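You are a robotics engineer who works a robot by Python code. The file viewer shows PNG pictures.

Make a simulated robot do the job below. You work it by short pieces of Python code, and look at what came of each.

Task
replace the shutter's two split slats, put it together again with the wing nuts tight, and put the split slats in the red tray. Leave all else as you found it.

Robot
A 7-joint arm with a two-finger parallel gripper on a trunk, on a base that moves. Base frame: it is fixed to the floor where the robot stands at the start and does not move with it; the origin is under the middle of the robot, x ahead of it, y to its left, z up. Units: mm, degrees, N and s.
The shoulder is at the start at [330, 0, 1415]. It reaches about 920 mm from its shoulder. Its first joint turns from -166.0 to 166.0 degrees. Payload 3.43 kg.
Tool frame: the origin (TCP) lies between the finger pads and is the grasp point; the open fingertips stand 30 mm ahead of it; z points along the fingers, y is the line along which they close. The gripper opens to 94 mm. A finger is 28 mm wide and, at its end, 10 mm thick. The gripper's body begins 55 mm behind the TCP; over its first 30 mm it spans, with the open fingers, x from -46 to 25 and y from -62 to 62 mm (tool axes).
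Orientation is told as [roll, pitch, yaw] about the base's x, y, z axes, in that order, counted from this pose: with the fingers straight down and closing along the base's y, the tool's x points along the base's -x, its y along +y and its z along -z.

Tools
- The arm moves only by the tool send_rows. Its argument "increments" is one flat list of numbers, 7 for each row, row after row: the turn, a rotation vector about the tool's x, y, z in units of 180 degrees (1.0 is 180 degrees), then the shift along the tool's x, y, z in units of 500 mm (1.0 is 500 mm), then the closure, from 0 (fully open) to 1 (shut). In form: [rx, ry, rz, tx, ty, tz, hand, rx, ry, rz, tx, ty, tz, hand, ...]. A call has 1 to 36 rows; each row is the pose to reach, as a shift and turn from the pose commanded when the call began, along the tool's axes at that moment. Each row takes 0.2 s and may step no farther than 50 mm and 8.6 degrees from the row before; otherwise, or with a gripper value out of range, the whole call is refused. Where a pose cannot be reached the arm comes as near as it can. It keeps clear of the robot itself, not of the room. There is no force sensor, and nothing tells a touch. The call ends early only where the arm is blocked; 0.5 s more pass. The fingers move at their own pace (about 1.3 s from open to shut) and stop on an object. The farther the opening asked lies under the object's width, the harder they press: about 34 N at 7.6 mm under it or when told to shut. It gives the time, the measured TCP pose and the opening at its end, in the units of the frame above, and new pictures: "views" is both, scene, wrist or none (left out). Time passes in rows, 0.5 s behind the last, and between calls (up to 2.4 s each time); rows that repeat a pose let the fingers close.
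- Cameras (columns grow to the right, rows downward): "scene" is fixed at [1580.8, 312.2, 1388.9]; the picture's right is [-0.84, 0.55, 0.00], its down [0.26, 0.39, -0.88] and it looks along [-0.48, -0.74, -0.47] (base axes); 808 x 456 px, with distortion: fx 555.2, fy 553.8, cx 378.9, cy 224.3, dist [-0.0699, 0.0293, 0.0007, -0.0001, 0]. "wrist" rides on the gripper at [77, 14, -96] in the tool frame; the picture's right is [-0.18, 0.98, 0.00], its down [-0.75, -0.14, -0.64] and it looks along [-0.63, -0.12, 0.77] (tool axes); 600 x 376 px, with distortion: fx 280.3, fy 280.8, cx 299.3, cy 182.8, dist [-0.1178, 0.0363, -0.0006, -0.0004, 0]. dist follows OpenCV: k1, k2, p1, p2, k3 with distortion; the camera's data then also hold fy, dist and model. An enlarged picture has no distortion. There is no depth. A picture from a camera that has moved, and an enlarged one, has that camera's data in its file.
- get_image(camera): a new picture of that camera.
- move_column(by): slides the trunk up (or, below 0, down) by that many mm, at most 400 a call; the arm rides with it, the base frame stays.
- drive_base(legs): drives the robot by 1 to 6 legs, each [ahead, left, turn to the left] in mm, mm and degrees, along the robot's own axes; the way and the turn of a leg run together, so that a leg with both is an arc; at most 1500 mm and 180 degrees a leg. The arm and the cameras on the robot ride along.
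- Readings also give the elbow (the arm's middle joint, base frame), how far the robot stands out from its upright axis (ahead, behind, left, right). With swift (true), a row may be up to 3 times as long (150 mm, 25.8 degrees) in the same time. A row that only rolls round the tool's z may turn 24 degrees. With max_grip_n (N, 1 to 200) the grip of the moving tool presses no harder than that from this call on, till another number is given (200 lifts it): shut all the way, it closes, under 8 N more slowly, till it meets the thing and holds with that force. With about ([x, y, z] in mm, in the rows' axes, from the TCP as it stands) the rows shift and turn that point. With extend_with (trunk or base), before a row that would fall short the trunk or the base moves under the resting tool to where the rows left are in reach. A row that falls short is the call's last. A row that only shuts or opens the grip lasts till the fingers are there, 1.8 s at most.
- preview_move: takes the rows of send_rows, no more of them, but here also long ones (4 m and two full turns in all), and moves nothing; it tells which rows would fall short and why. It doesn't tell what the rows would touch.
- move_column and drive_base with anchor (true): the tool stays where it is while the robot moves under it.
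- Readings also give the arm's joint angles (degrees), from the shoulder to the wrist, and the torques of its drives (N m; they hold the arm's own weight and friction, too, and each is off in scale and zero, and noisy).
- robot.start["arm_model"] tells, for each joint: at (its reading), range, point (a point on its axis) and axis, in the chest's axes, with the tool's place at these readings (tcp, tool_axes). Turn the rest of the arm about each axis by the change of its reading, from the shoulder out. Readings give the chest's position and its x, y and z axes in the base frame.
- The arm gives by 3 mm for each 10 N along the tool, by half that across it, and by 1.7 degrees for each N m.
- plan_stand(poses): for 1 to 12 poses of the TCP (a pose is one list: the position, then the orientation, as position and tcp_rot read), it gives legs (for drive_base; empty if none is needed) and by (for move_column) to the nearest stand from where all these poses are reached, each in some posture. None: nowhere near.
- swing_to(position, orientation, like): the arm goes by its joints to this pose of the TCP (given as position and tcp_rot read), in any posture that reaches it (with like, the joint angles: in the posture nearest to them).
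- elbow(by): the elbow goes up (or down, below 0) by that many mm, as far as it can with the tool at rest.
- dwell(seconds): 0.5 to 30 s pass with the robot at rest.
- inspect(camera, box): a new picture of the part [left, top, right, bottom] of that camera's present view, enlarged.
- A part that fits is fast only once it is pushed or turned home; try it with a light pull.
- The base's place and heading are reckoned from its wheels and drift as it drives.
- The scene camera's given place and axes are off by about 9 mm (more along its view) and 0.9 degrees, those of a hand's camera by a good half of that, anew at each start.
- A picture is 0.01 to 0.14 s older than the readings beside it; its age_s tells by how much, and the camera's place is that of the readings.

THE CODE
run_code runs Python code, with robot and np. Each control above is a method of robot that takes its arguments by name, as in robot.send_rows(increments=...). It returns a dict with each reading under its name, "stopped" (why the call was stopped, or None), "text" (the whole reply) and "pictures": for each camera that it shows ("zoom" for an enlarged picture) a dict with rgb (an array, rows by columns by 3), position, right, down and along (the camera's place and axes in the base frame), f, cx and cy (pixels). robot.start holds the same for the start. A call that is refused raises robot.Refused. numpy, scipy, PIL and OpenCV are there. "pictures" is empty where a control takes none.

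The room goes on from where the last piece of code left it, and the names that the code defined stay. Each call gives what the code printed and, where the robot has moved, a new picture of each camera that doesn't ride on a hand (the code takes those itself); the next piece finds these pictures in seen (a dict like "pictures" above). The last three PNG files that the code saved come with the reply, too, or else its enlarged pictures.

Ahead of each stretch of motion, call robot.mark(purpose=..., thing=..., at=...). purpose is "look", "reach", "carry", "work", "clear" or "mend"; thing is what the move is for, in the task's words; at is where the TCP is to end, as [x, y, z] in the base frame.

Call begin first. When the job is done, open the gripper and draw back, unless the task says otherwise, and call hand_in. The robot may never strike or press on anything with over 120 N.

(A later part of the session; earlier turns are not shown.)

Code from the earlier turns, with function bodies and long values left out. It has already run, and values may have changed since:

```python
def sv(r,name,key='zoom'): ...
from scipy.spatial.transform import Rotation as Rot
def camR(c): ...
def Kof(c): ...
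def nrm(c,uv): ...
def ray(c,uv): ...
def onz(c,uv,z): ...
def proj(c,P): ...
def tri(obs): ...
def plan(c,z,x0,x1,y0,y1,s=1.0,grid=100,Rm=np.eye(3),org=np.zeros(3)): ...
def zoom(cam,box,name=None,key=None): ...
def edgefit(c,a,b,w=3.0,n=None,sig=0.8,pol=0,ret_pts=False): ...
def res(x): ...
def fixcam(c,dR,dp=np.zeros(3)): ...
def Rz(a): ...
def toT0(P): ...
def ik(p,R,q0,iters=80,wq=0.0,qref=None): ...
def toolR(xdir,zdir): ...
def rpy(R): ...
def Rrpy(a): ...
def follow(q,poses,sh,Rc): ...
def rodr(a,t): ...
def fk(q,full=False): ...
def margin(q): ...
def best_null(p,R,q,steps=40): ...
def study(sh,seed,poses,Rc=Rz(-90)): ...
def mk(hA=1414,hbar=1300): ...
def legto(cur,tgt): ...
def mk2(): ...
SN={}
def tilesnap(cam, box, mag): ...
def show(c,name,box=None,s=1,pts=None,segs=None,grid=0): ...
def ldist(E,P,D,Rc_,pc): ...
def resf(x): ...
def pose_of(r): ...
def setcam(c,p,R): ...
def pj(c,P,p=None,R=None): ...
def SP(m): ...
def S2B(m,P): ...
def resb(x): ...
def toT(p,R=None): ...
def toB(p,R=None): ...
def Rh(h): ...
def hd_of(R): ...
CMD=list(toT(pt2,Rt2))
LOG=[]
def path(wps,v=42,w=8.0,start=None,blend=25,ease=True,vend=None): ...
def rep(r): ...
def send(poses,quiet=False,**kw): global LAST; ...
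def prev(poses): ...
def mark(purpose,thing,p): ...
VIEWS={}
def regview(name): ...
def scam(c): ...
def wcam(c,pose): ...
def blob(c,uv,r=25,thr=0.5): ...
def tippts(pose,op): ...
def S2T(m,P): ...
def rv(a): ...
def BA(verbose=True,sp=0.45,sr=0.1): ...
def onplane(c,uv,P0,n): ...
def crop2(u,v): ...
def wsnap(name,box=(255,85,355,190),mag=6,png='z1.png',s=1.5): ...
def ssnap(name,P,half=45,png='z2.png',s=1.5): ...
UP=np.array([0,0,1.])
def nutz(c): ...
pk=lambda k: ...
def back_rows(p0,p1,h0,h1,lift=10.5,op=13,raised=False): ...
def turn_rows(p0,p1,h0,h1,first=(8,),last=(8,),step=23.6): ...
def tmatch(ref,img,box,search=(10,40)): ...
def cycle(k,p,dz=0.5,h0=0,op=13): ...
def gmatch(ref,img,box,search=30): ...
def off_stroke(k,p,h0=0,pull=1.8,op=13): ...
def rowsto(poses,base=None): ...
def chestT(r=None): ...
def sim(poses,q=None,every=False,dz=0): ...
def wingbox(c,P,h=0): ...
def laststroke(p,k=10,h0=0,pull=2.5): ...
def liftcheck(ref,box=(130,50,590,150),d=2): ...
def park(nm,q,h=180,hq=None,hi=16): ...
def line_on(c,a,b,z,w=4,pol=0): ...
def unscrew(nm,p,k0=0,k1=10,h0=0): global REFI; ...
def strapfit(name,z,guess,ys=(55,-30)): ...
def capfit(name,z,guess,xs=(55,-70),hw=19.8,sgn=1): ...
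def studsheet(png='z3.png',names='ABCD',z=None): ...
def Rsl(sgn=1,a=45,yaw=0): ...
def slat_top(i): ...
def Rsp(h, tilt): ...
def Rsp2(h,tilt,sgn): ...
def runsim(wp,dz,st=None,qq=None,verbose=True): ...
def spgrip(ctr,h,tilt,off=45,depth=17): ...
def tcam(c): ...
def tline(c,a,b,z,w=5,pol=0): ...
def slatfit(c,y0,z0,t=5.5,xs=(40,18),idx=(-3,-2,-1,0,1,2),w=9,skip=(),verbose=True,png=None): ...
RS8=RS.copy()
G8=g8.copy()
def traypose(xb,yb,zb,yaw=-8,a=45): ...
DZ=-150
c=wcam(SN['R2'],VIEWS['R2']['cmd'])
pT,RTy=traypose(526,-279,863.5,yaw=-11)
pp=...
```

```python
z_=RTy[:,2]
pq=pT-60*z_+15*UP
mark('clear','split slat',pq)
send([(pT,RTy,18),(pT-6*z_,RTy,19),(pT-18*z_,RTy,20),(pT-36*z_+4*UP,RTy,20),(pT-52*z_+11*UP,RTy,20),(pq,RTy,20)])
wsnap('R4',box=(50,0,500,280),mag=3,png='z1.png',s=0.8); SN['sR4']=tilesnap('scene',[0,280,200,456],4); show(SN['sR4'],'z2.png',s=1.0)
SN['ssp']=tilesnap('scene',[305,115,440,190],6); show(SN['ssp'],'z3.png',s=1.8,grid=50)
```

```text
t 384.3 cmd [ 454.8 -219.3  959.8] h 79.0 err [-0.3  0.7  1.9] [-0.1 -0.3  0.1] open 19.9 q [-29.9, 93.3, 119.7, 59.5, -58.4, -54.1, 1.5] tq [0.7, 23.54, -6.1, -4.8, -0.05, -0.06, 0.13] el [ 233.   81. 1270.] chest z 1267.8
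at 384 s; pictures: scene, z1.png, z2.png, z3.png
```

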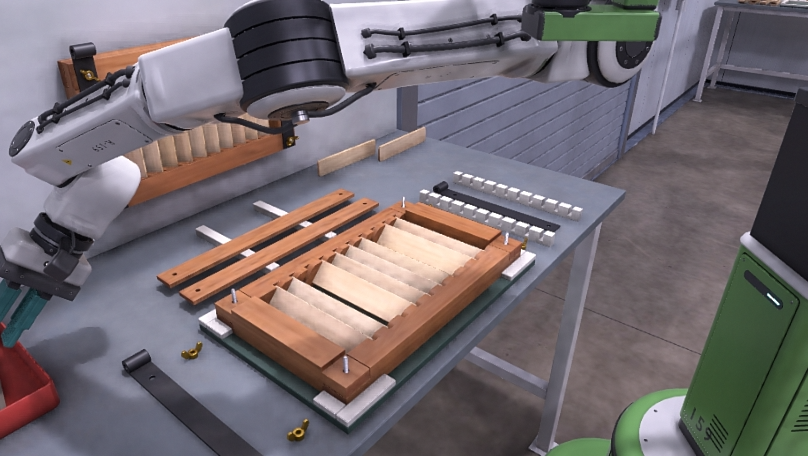

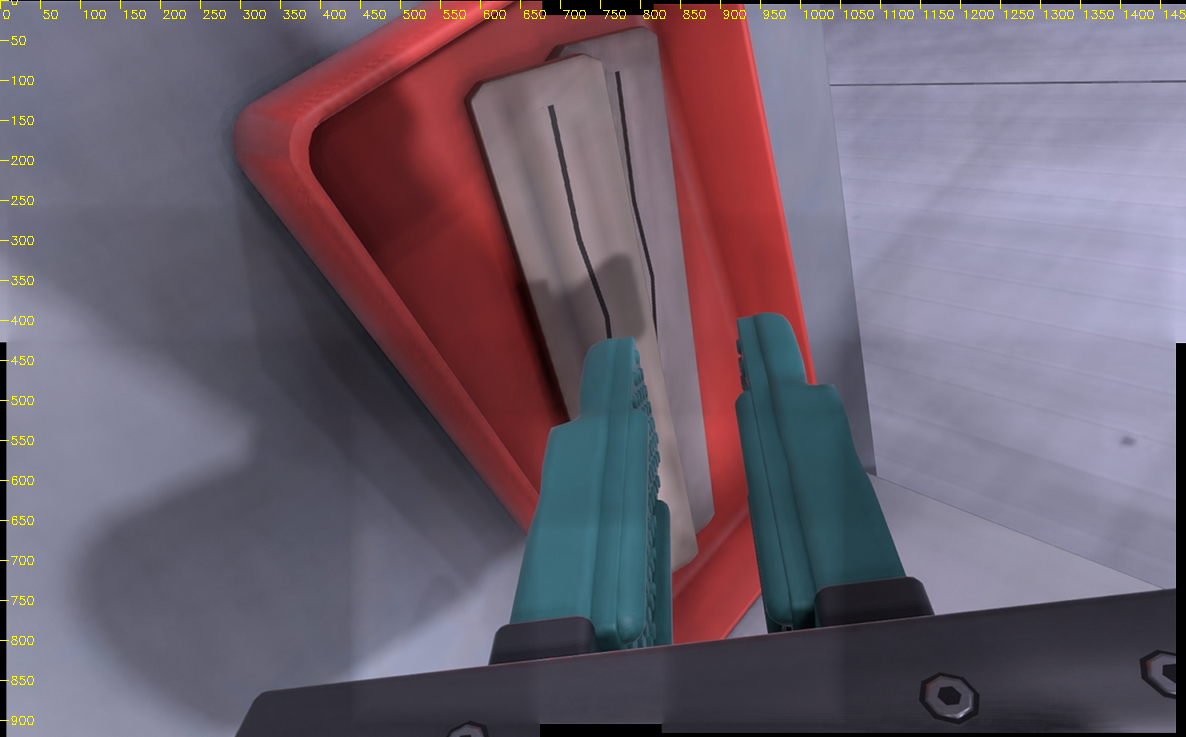

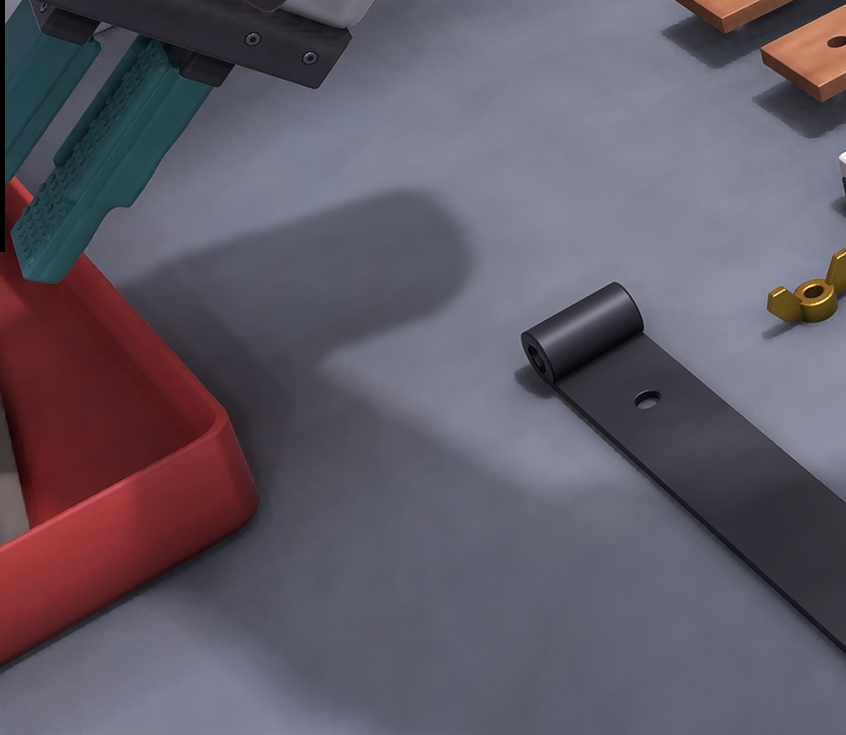

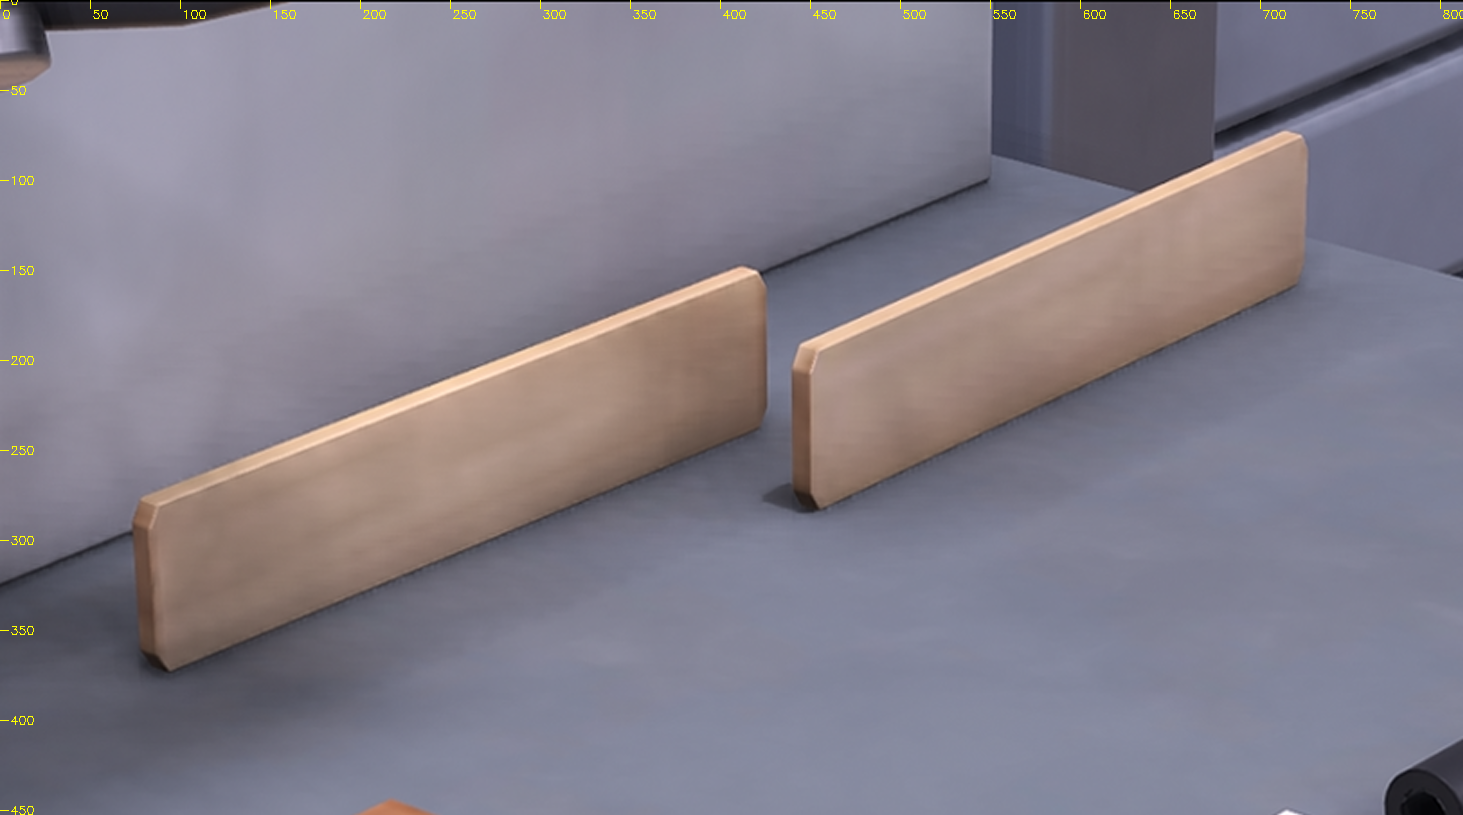

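```python
c=scam(SN['ssp']); ZT_=849.6
def spm(bot,top,ends):
    Pb,ab,sb=line_on(c,np.array(bot[0])/1.8,np.array(bot[1])/1.8,ZT_,w=4)
    Pt,at_,st=line_on(c,np.array(top[0])/1.8,np.array(top[1])/1.8,ZT_+40,w=3)
    print('bottom front',Pb.round(1).tolist(),round(ab,2),sb); print('top back',Pt.round(1).tolist(),round(at_,2),st)
    d=(Pb[1]-Pb[0]); d/=np.linalg.norm(d); n=np.cross(UP,d)
    print(onplane(c,np.array(ends)/1.8,Pb[0],n).round(1))
spm([(200,658),(730,438)],[(175,486),(715,276)],[(170,670),(760,427),(157,503),(752,270),(150,580),(766,350)])
spm([(845,498),(1280,293)],[(830,332),(1265,140)],[(820,510),(1300,283),(818,348),(1300,136),(811,430),(1306,200)])
for tilt in (0,5,8,14):
    g,R=spgrip((-524,-365),0.5,tilt,depth=15)
    pp=path([([330,-160,1010],Rsl(1,35,-20),24),([-200,-230,1010],Rh(30)@np.eye(3),30),(g-60*R[:,2],R,34),(g,R,34)],blend=60)
    s_=sim(pp,dz=DZ); print(tilt,g.round(1),all(o[1] for o in s_),s_[-1][0].round(0),s_[-1][2].round(0)); prev(pp)
```

```text
bottom front [[-277.6, -412.3, 849.6], [-446.7, -407.7, 849.6]] 178.44 0.1
top back [[-276.5, -416.0, 889.6], [-449.4, -410.9, 889.6]] 178.29 0.04
[[-268.7 -412.6  849.5]
 [-461.1 -407.3  849. ]
 [-267.9 -412.6  888.7]
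 [-458.8 -407.4  889. ]
 [-264.5 -412.7  872. ]
 [-463.5 -407.2  867.8]]
bottom front [[-438.9, -362.9, 849.6], [-614.1, -365.7, 849.6]] -179.1 0.11
top back [[-438.2, -366.6, 889.6], [-610.8, -369.4, 889.6]] -179.07 0.06
[[-430.1 -362.8  848.9]
 [-623.4 -365.8  848.9]
 [-429.6 -362.8  888.6]
 [-621.1 -365.8  888.2]
 [-426.9 -362.7  869.5]
 [-624.8 -365.9  870.5]]
0 [-479.  -364.6  904.6] False [  68.   78.  147.    2. -147.  -76.   63.] [-285.  -82. 1159.]
27 rows: every row is in reach
5 [-479.  -359.8  904.4] True [ 62.  79. 103.  15. -96. -72.  53.] [-272.  -96. 1186.]
27 rows: every row is in reach
8 [-479.1 -357.   904.1] True [ 58.  80. 104.  25. -93. -69.  46.] [-248. -109. 1193.]
26 rows: every row is in reach
14 [-479.1 -351.3  903. ] True [ 54.  82. 106.  38. -86. -65.  35.] [-223. -120. 1203.]
26 rows: every row is in reach
at 384 s; pictures: scene
```

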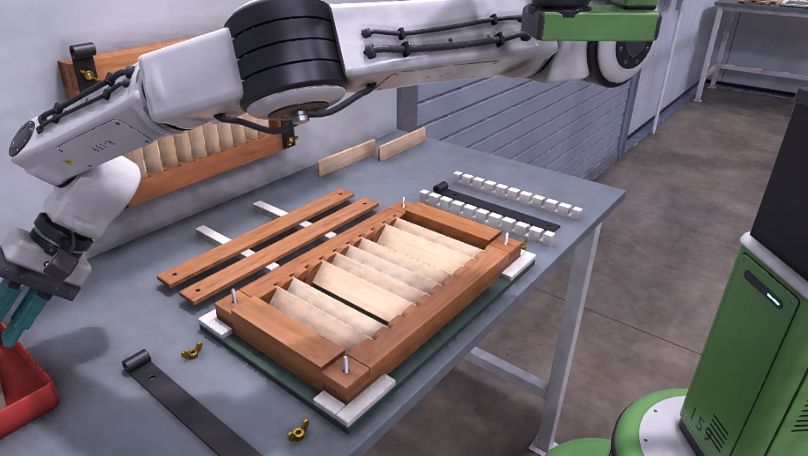

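```python
SP2=np.array([-526,-366.7]); g,R=spgrip(SP2,0.9,10,depth=15)
hov=g-38*R[:,2]
Rmid=Rot.from_matrix(CMD[1])*Rot.from_rotvec(Rot.from_matrix(CMD[1].T@R).as_rotvec()*0.15); Rm2=Rot.from_matrix(CMD[1])*Rot.from_rotvec(Rot.from_matrix(CMD[1].T@R).as_rotvec()*0.8)
pp=path([([360,-200,1000],Rmid.as_matrix(),22),([-300,-260,1000],Rm2.as_matrix(),30),(hov-30*R[:,2],R,32),(hov,R,32,18)],blend=60,v=46)
for (q,ok,el),p_ in list(zip(sim(pp,dz=DZ),pp))[::2]: print(p_[0].round(0),q.round(0),ok,el.round(0))
prev(pp)
mark('reach','spare slat',g); send(pp)
c=wsnap('N0',box=(170,0,430,250),mag=5,png='z1.png',s=0.9)
SN['sN0']=tilesnap('scene',[330,90,465,190],6); show(SN['sN0'],'z2.png',s=1.5,grid=50)
```

```text
[ 432. -215.  969.] [-32.  96. 120.  67. -59. -55.   1.] True [ 236.   96. 1286.]
[ 348. -203.  997.] [-35. 103. 119.  86. -61. -58.   0.] True [ 238.  119. 1333.]
[ 258. -209. 1000.] [-33. 106. 117.  97. -62. -63.  -4.] True [ 228.  103. 1350.]
[ 168. -217. 1000.] [-27. 106. 116. 105. -64. -67.  -7.] True [ 213.   71. 1355.]
[  77. -226. 1000.] [-20. 106. 114. 109. -66. -71.  -9.] True [ 190.   30. 1352.]
[ -14. -234. 1000.] [-11. 104. 112. 110. -69. -74. -10.] True [ 156.  -17. 1344.]
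[-104. -242. 1000.] [ -0. 102. 109. 108. -73. -77. -10.] True [ 109.  -63. 1332.]
[-195. -250. 1000.] [ 10. 100. 107. 102. -76. -78.  -7.] True [  52. -101. 1317.]
[-285. -262.  999.] [ 21.  97. 106.  93. -79. -78.  -1.] True [ -13. -127. 1300.]
[-369. -292.  989.] [ 32.  93. 104.  77. -82. -77.  10.] True [ -85. -141. 1274.]
[-450. -330.  976.] [ 46.  88. 101.  54. -85. -75.  27.] True [-171. -137. 1245.]
[-481. -348.  949.] [ 53.  84. 100.  38. -86. -73.  38.] True [-220. -123. 1220.]
24 rows: every row is in reach
t 389.9 cmd [-481.3 -349.8  941.2] h 0.9 err [-1.3 -2.5  0.7] [-0.1 -0.  -0.1] open 31.9 q [54.6, 81.4, 97.5, 34.5, -83.3, -72.0, 39.5] tq [0.09, 25.76, -4.66, -1.69, -0.77, 0.05, 0.05] el [-228. -119. 1218.] chest z 1276.8
at 390 s; pictures: scene, z1.png, z2.png
```

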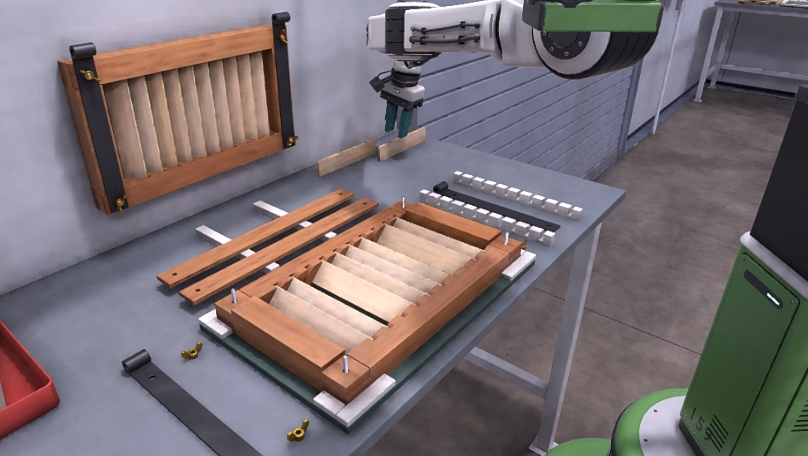

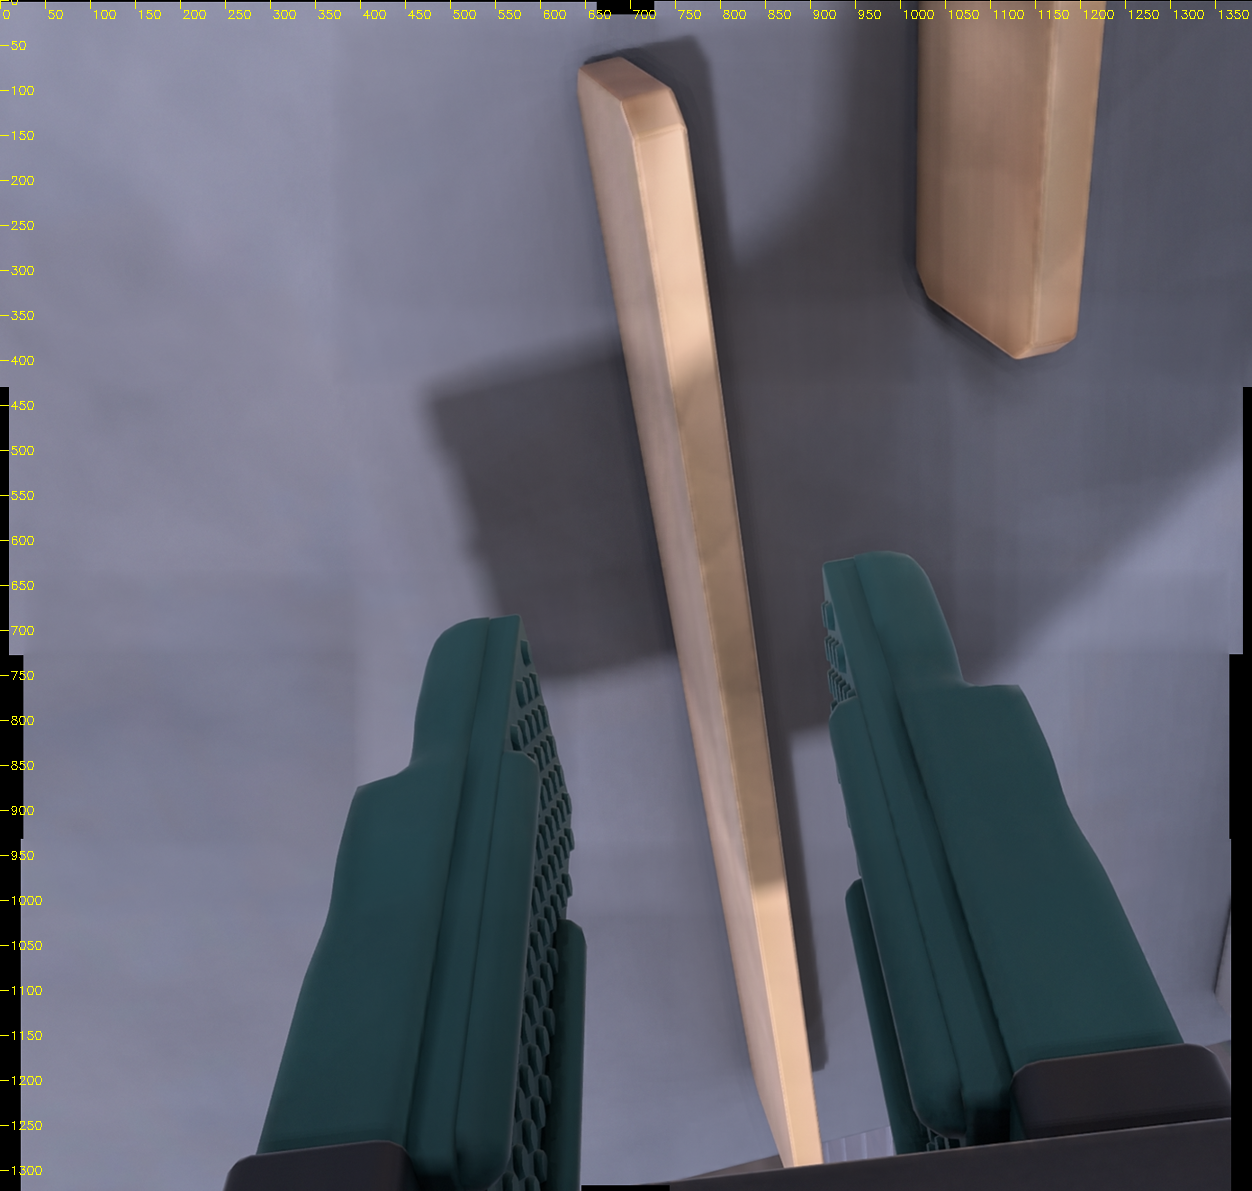

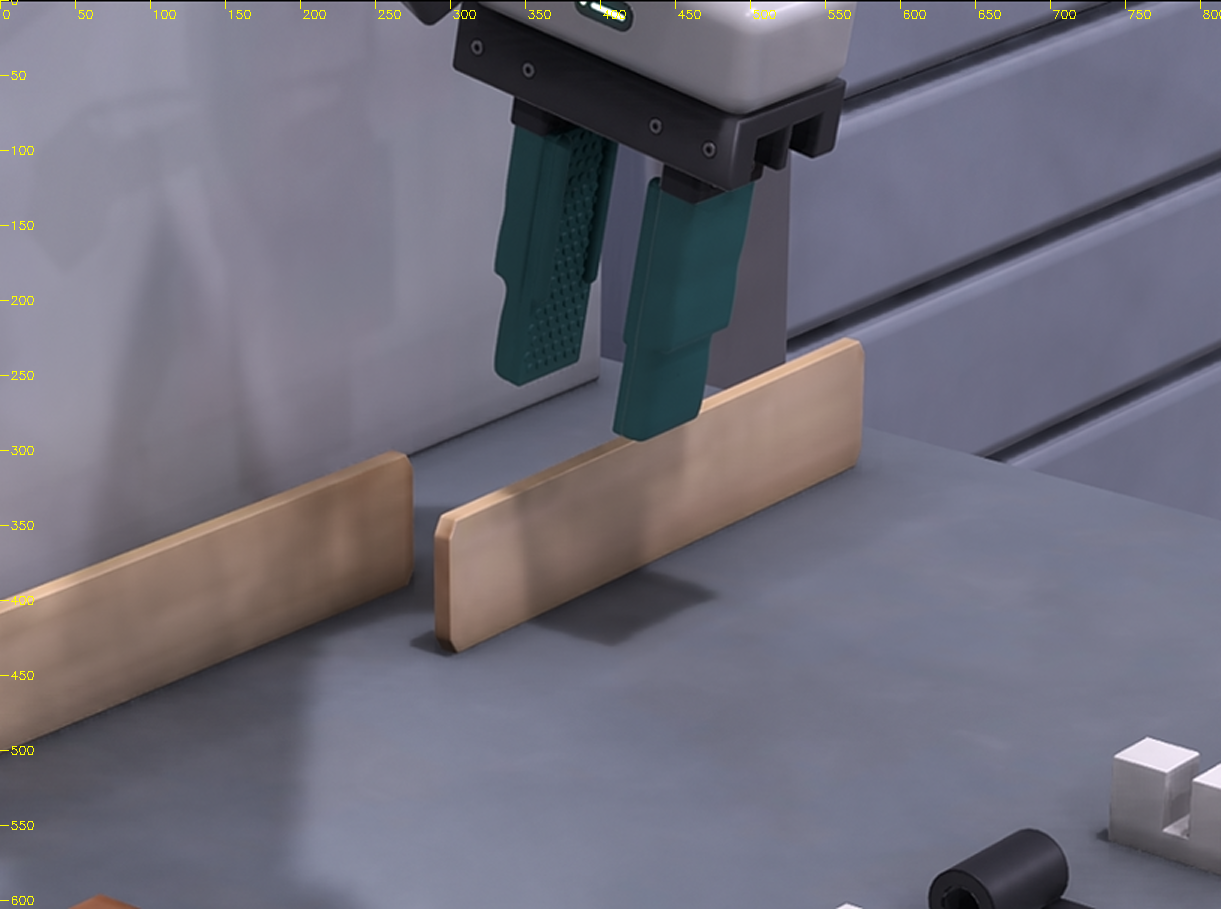

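```python
c=wcam(SN['N0'],VIEWS['N0']['cmd']); s=0.9
A_=lambda *a: np.array(a,float)/s
print('bot front',line_on(c,A_(590,160),A_(745,1030),849.6,w=6))
print('top back',line_on(c,A_(692,180),A_(815,1100),889.6,w=6))
print('top front',line_on(c,A_(642,180),A_(750,880),889.6,w=6))
print('top chamfer start',onz(c,A_([637,142],[686,130]),889.6).round(1))
print('end top',onz(c,A_([622,101],[671,88]),885.6).round(1))
print('end bot',onz(c,A_([581,68],[620,57]),853.6).round(1))
print('sp1 bot front',line_on(c,A_(919,20),A_(917,260),849.6,w=6))
print('sp1 top back',line_on(c,A_(1103,20),A_(1079,310),889.6,w=6))
print('sp1 end',onz(c,A_([1017,358],[1063,350]),885.6).round(1))
# the old slat in the tool frame, same features
ct=tcam(SN['H4'])
print('old: chamfer start',onz(ct,A_([668,272],[735,256]),15.0).round(1),'end top',onz(ct,A_([660,212],[730,197]),19).round(1),'end bot',onz(ct,A_([680,138],[726,129]),51).round(1))
ct=tcam(SN['G4'])
print('old8: chamfer start',onz(ct,A_([672,283],[735,266]),15.0).round(1),'end top',onz(ct,A_([663,223],[731,208]),19).round(1),'end bot',onz(ct,A_([677,152],[729,142]),51).round(1))
show(SN['H4'],'z1.png',box=(690,100,900,340),s=4,grid=20);show(SN['N0'],'z2.png',box=(610,30,820,200),s=4,grid=20)
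```

```text
bot front (array([[-442.937, -361.617,  849.6  ],
       [-605.968, -364.123,  849.6  ]]), np.float64(-179.11938026273293), 0.13)
top back (array([[-433.972, -367.175,  889.6  ],
       [-574.609, -369.274,  889.6  ]]), np.float64(-179.14483807471132), 0.27)
top front (array([[-432.87 , -361.311,  889.6  ],
       [-530.135, -363.118,  889.6  ]]), np.float64(-178.93577553183596), 0.53)
top chamfer start [[-429.4 -361.8  889.6]
 [-429.3 -367.   889.6]]
end top [[-426.1 -361.5  885.6]
 [-426.  -366.7  885.6]]
end bot [[-426.5 -361.9  853.6]
 [-426.2 -366.9  853.6]]
sp1 bot front (array([[-430.017, -406.373,  849.6  ],
       [-458.696, -405.441,  849.6  ]]), np.float64(178.13855393065197), 0.1)
sp1 top back (array([[-428.08 , -411.541,  889.6  ],
       [-456.542, -410.635,  889.6  ]]), np.float64(178.17634316787542), 0.08)
sp1 end [[-462.  -405.1  885.6]
 [-462.3 -410.9  885.6]]
old: chamfer start [[50.7 -2.6 15. ]
 [50.9  2.9 15. ]] end top [[54.2 -2.7 19. ]
 [54.3  3.1 19. ]] end bot [[53.9 -1.9 51. ]
 [53.8  2.8 51. ]]
old8: chamfer start [[49.8 -2.5 15. ]
 [50.1  2.7 15. ]] end top [[53.4 -2.6 19. ]
 [53.5  3.1 19. ]] end bot [[52.7 -2.4 51. ]
 [52.6  2.9 51. ]]
at 390 s; pictures: z1.png, z2.png
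```

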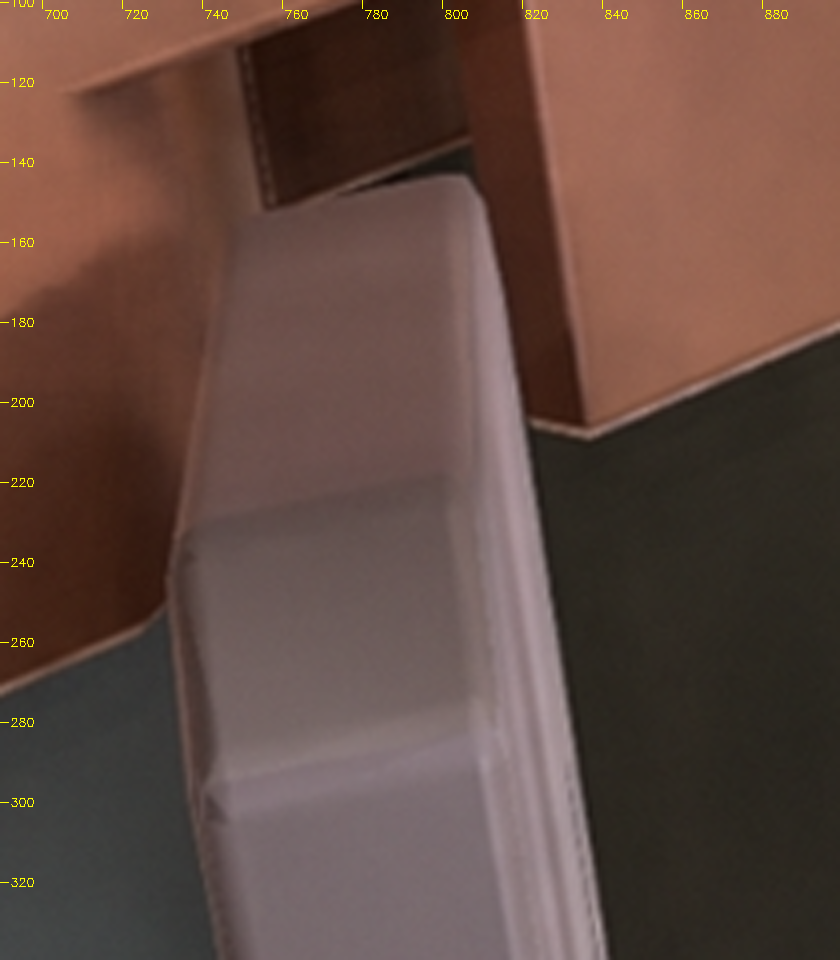

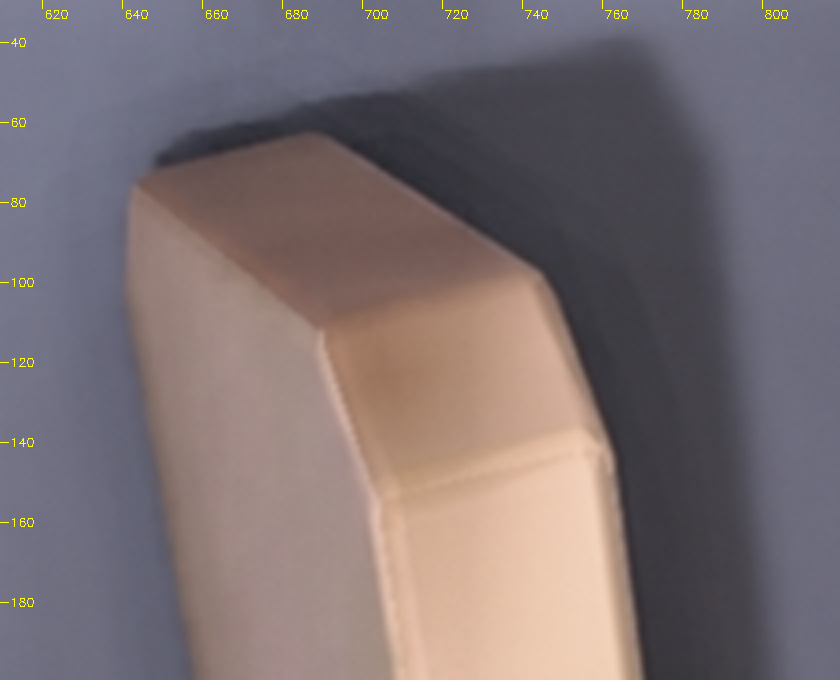

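```python
g,R=spgrip((-525.1,-365.75),0.87,10,depth=15)
mark('reach','spare slat',g)
z_=R[:,2]
send([(g-30*z_,R,30),(g-18*z_,R,28),(g-8*z_,R,27),(g-2*z_,R,26),(g,R,24),(g,R,0)])
c=wsnap('N1',box=(150,0,450,250),mag=5,png='z1.png',s=0.9)
SN['sN1']=tilesnap('scene',[330,90,465,190],6); show(SN['sN1'],'z2.png',s=1.5,grid=50)
show(SN['N1'],'z3.png',box=(690,100,900,340),s=4,grid=20)
```

```text
t 392.0 cmd [-480.3 -355.5  903.8] h 0.9 err [-1.3 -1.6  0. ] [ 0.  0. -0.] open 4.6 q [57.6, 77.6, 96.1, 26.7, -82.5, -69.1, 43.9] tq [-0.41, 25.27, -3.91, -1.59, -0.82, 0.11, -0.04] el [-244. -111. 1192.] chest z 1276.9
at 392 s; pictures: scene, z1.png, z2.png, z3.png
```

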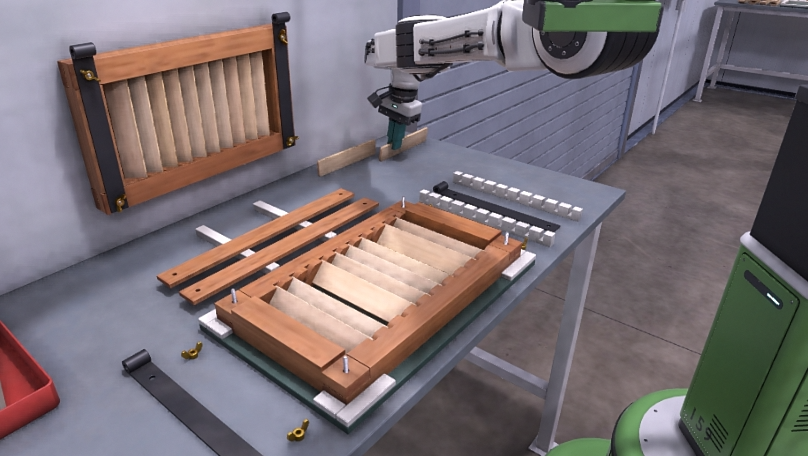

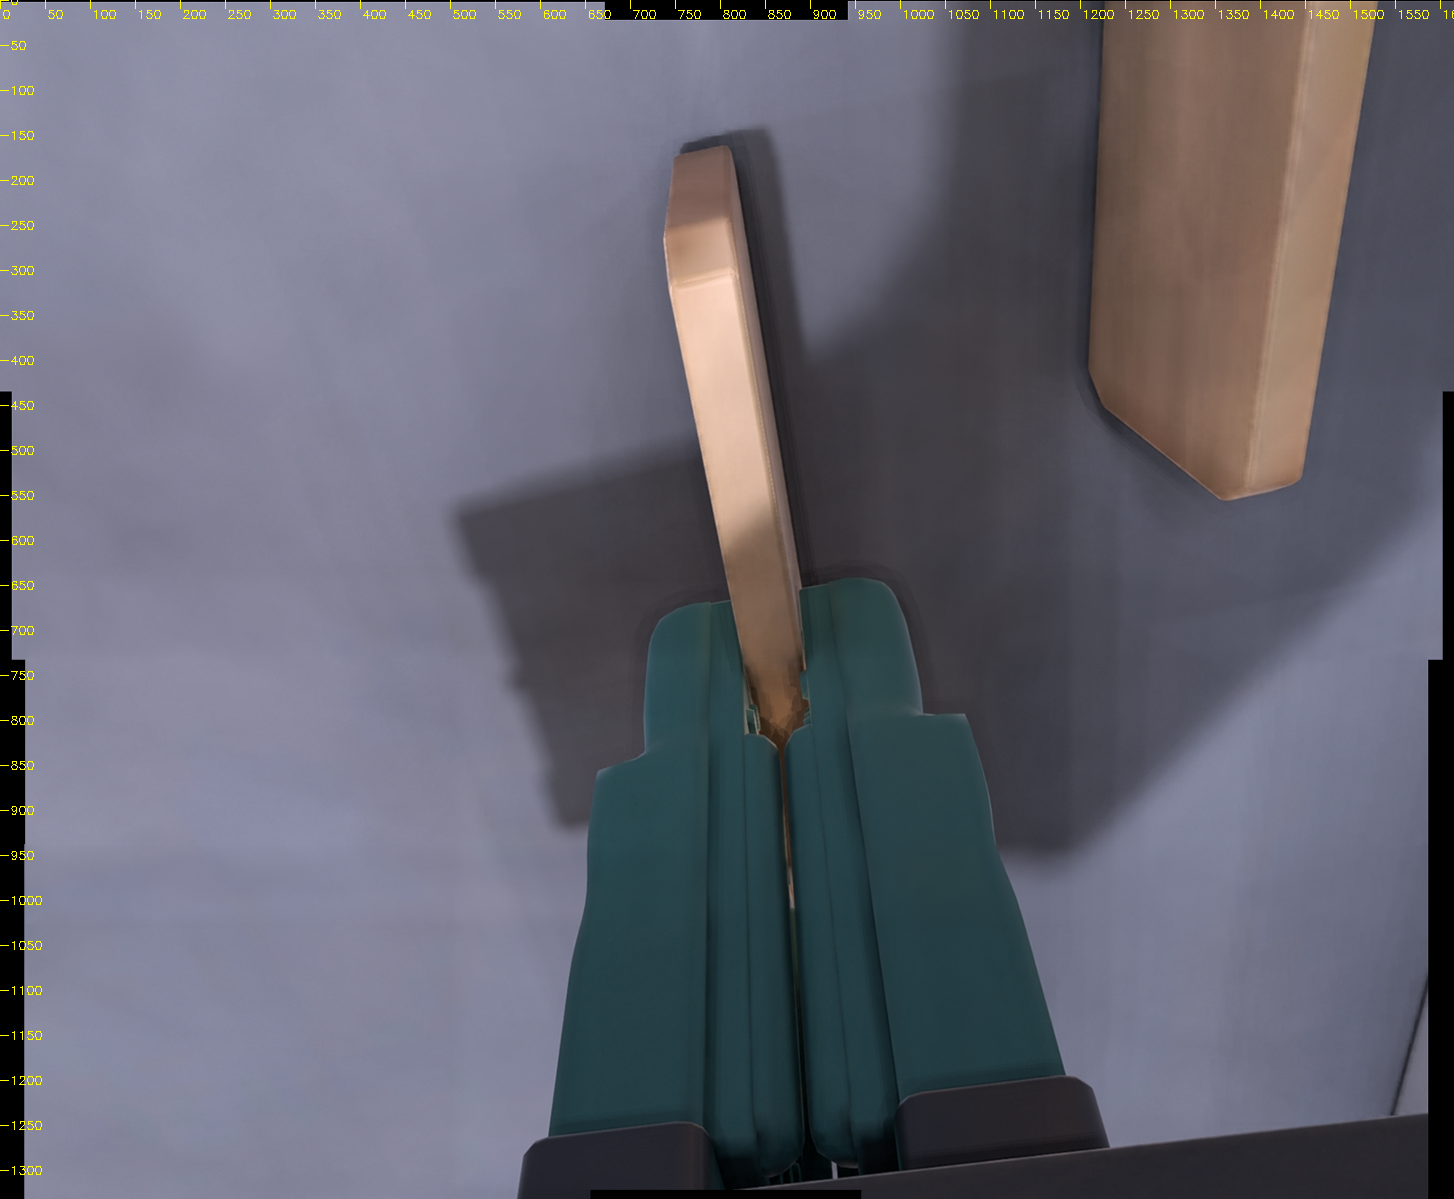

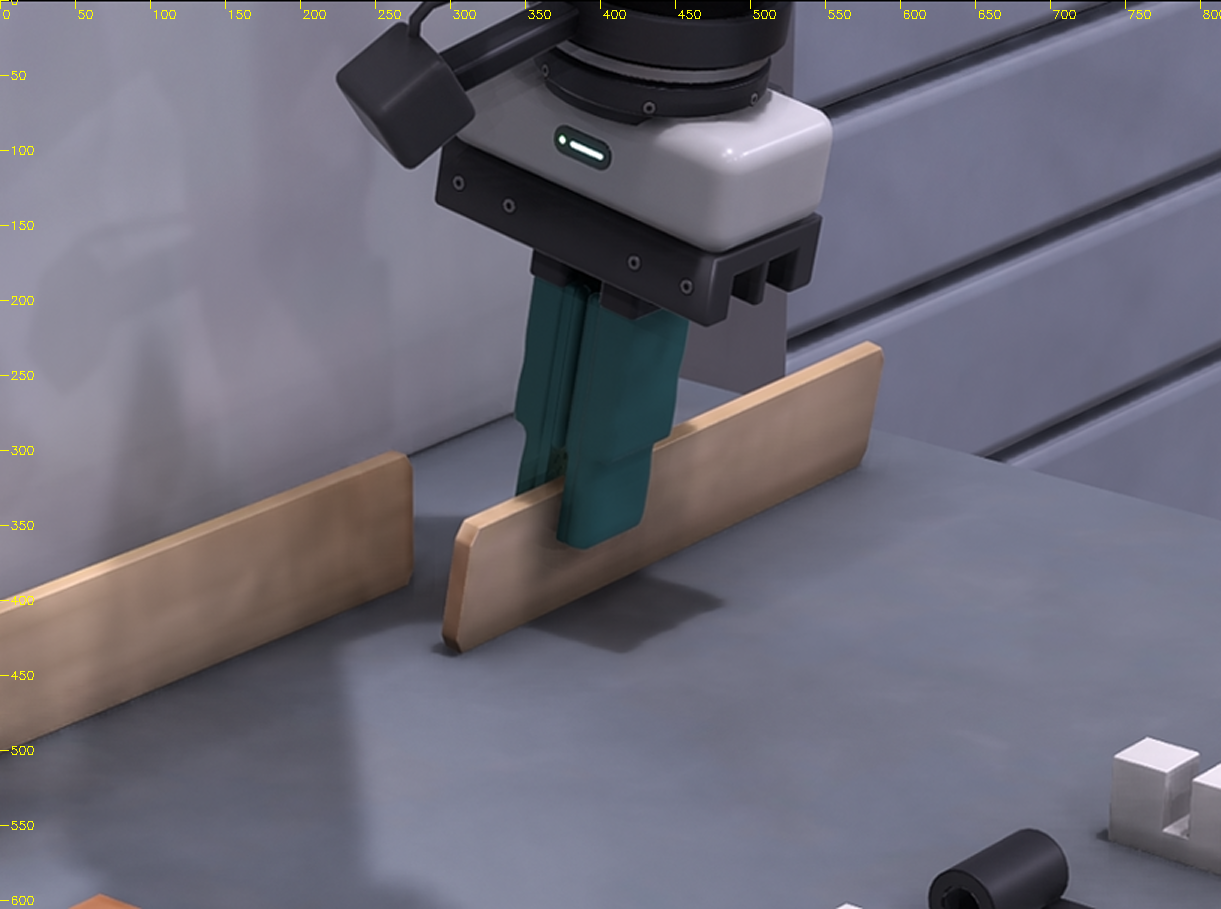

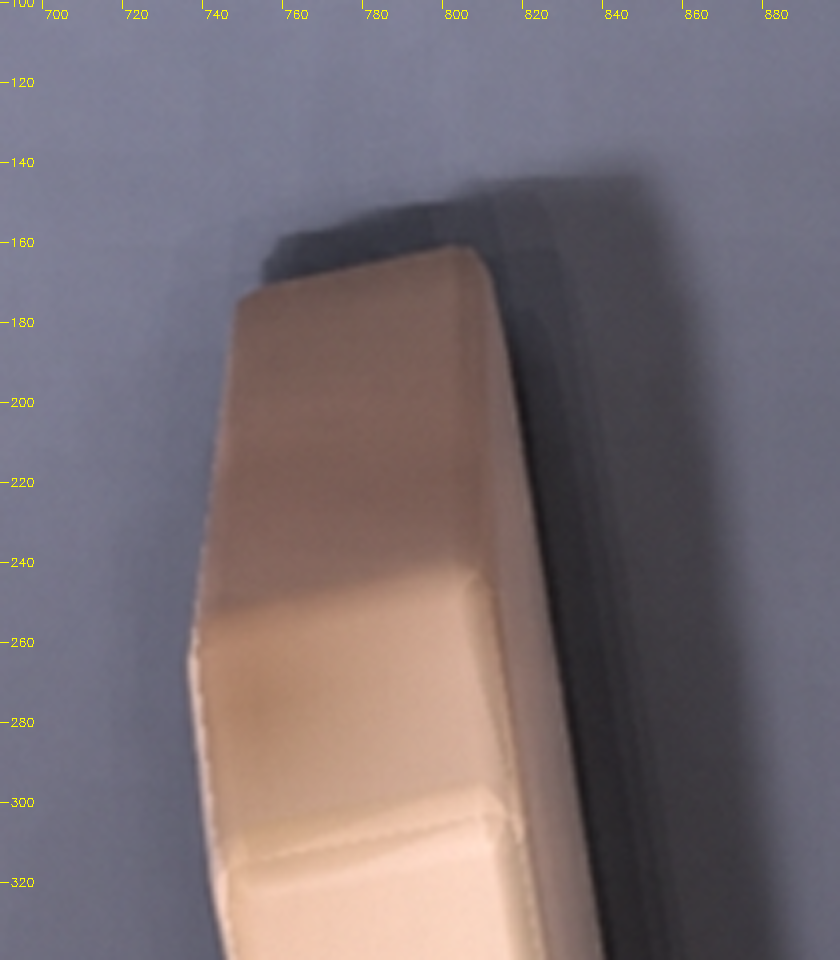

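```python
def slerp(Ra,Rb,u): return Ra@Rot.from_rotvec(Rot.from_matrix(Ra.T@Rb).as_rotvec()*u).as_matrix()
G8n=G8+[0,0.3,0]; h8=G8n-48*RS8[:,2]
R0=CMD[1]
pp=path([(CMD[0]-45*R0[:,2],R0,0,16),([-400,-270,1000],slerp(R0,RS8,0.1),0),(h8-40*RS8[:,2]+20*UP,RS8,0),(h8,RS8,0,14)],blend=40,v=42,w=7.5)
for (q,ok,el),p_ in list(zip(sim(pp,dz=DZ),pp))[::2]:
    ends=np.array([[53,0,55],[-143,0,55]])@p_[1].T+p_[0]; print(p_[0].round(0),q.round(0),ok,el.round(0),ends.round(0).tolist())
prev(pp)
```

```text
[-480. -354.  912.] [ 56.  80.  96.  32. -82. -71.  41.] True [-233. -114. 1194.] [[-427.0, -363.0, 858.0], [-623.0, -366.0, 858.0]]
[-477. -346.  944.] [ 52.  83.  97.  40. -82. -74.  37.] True [-213. -124. 1213.] [[-424.0, -354.0, 890.0], [-620.0, -357.0, 890.0]]
[-433. -302.  978.] [ 41.  88.  99.  64. -80. -78.  19.] True [-143. -140. 1245.] [[-378.0, -308.0, 926.0], [-573.0, -328.0, 921.0]]
[-375. -250.  999.] [ 32.  92. 101.  85. -78. -83.  -1.] True [ -85. -141. 1273.] [[-317.0, -249.0, 949.0], [-506.0, -299.0, 937.0]]
[-309. -198.  996.] [ 26.  95. 104. 101. -76. -89. -23.] True [ -45. -135. 1288.] [[-249.0, -188.0, 951.0], [-421.0, -279.0, 930.0]]
[-244. -146.  994.] [ 21.  96. 107. 113. -75. -95. -43.] True [ -12. -127. 1294.] [[-184.0, -126.0, 951.0], [-330.0, -254.0, 927.0]]
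[-178.  -95.  991.] [  16.   96.  110.  124.  -75. -101.  -61.] True [  21. -117. 1293.] [[-121.0, -64.0, 951.0], [-234.0, -222.0, 928.0]]
[-113.  -43.  989.] [  10.   95.  115.  133.  -75. -106.  -78.] True [  57. -101. 1284.] [[-61.0, -3.0, 950.0], [-134.0, -184.0, 932.0]]
[-47.   9. 986.] [   2.   94.  121.  140.  -73. -109.  -93.] True [ 102.  -75. 1275.] [[-2.0, 57.0, 948.0], [-33.0, -136.0, 939.0]]
[  3.  45. 977.] [  -5.   94.  127.  143.  -69. -110. -101.] True [ 141.  -44. 1269.] [[42.0, 98.0, 938.0], [42.0, -98.0, 939.0]]
[ 18.  46. 954.] [  -7.   93.  132.  142.  -64. -107.  -99.] True [ 151.  -35. 1260.] [[57.0, 99.0, 914.0], [57.0, -97.0, 915.0]]
[ 28.  46. 936.] [  -8.   92.  135.  140.  -61. -106.  -98.] True [ 156.  -29. 1254.] [[67.0, 99.0, 897.0], [67.0, -97.0, 898.0]]
23 rows: every row is in reach
at 392 s; pictures: scene
```

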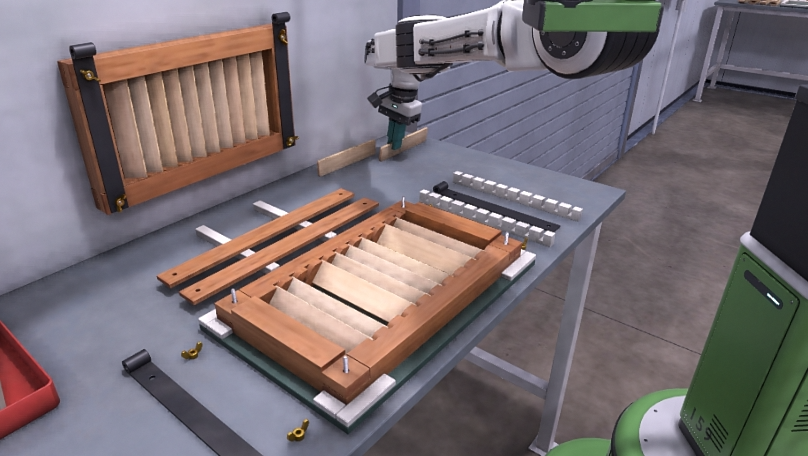

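```python
h8=G8n-53*RS8[:,2]
pp=path([(CMD[0]-45*R0[:,2],R0,0,16),([-410,-280,1015],slerp(R0,RS8,0.08),0),(h8-42*RS8[:,2]+28*UP,RS8,0),(h8,RS8,0,14)],blend=40,v=42,w=7.5)
print(min((np.array([[53,0,55],[-143,0,55]])@p_[1].T+p_[0])[:,2].min() for p_ in pp[7:-6]))
prev(pp)
mark('carry','spare slat',G8n); send(pp)
c=wsnap('N2',box=(150,0,450,250),mag=5,png='z1.png',s=0.9); slatfit(c,-3.6,15.4+53,skip=(0,))
SN['sN2']=tilesnap('scene',[280,230,420,340],5); print(SN['sG4']['f'],SN['sN2']['f']); show(SN['sN2'],'z2.png',s=1.6,grid=50); show(SN['sG4'],'z3.png',s=1.6*SN['sN2']['f']/SN['sG4']['f'],grid=50)
print('ref'); slatfit(SN['G4'],-3.6,15.4+46,skip=(0,)); slatfit(SN['H4'],-3.6,15.4+46,skip=(0,))
```

```text
940.832860840693
24 rows: every row is in reach
t 397.3 cmd [ 24.6  45.8 939.7] h 90.1 err [-0.3 -1.4  1.2] [ 0.   0.3 -0.1] open 4.6 q [-1.5, 95.8, 139.0, 139.1, -63.1, -99.0, -102.8] tq [1.11, 14.01, -3.1, 1.25, -1.09, -0.94, 0.09] el [ 126.  -58. 1284.] chest z 1273.3 
low face y -3.70 top z 68.27 t 6.36 yaw 0.12 [(-3, 'upbot'), (-2, 'lowtop'), (-2, 'upbot'), (-1, 'lowtop'), (1, 'uptop'), (1, 'lowbot'), (2, 'uptop'), (2, 'lowbot')] [-0.9 -1.  -0.1 -0.5  3.1  3.   2.9  2.2 -1.5 -1.4 -7.1 -8.1  1.   1.3  0.6 -0.7  0.9]
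3331.2000000000003 2776.0
ref
low face y -3.33 top z 60.59 t 6.21 yaw -0.07 [(-3, 'upbot'), (-2, 'lowtop'), (-2, 'upbot'), (-1, 'lowtop'), (-1, 'upbot'), (1, 'uptop'), (1, 'lowbot'), (2, 'uptop'), (2, 'lowbot')] [-0.9 -1.6  0.  -1.   2.1  1.1  1.1 -0.2  1.2  1.2 -0.2 -1.1  6.8  6.7  0.  -0.7 -6.4 -6.7  0.7]
low face y -3.78 top z 61.54 t 5.96 yaw -0.83 [(-3, 'upbot'), (-2, 'lowtop'), (-2, 'upbot'), (-1, 'lowtop'), (-1, 'upbot'), (1, 'uptop'), (1, 'lowbot'), (2, 'uptop'), (2, 'lowbot')] [ 5.2  1.4 -0.2 -3.9  0.9 -2.8 -0.4 -4.7  3.1 -0.4 -0.1 -3.6  4.4  1.3 -0.3 -3.5  5.2  3.2  0.5]
at 397 s; pictures: scene, z1.png, z2.png, z3.png
```

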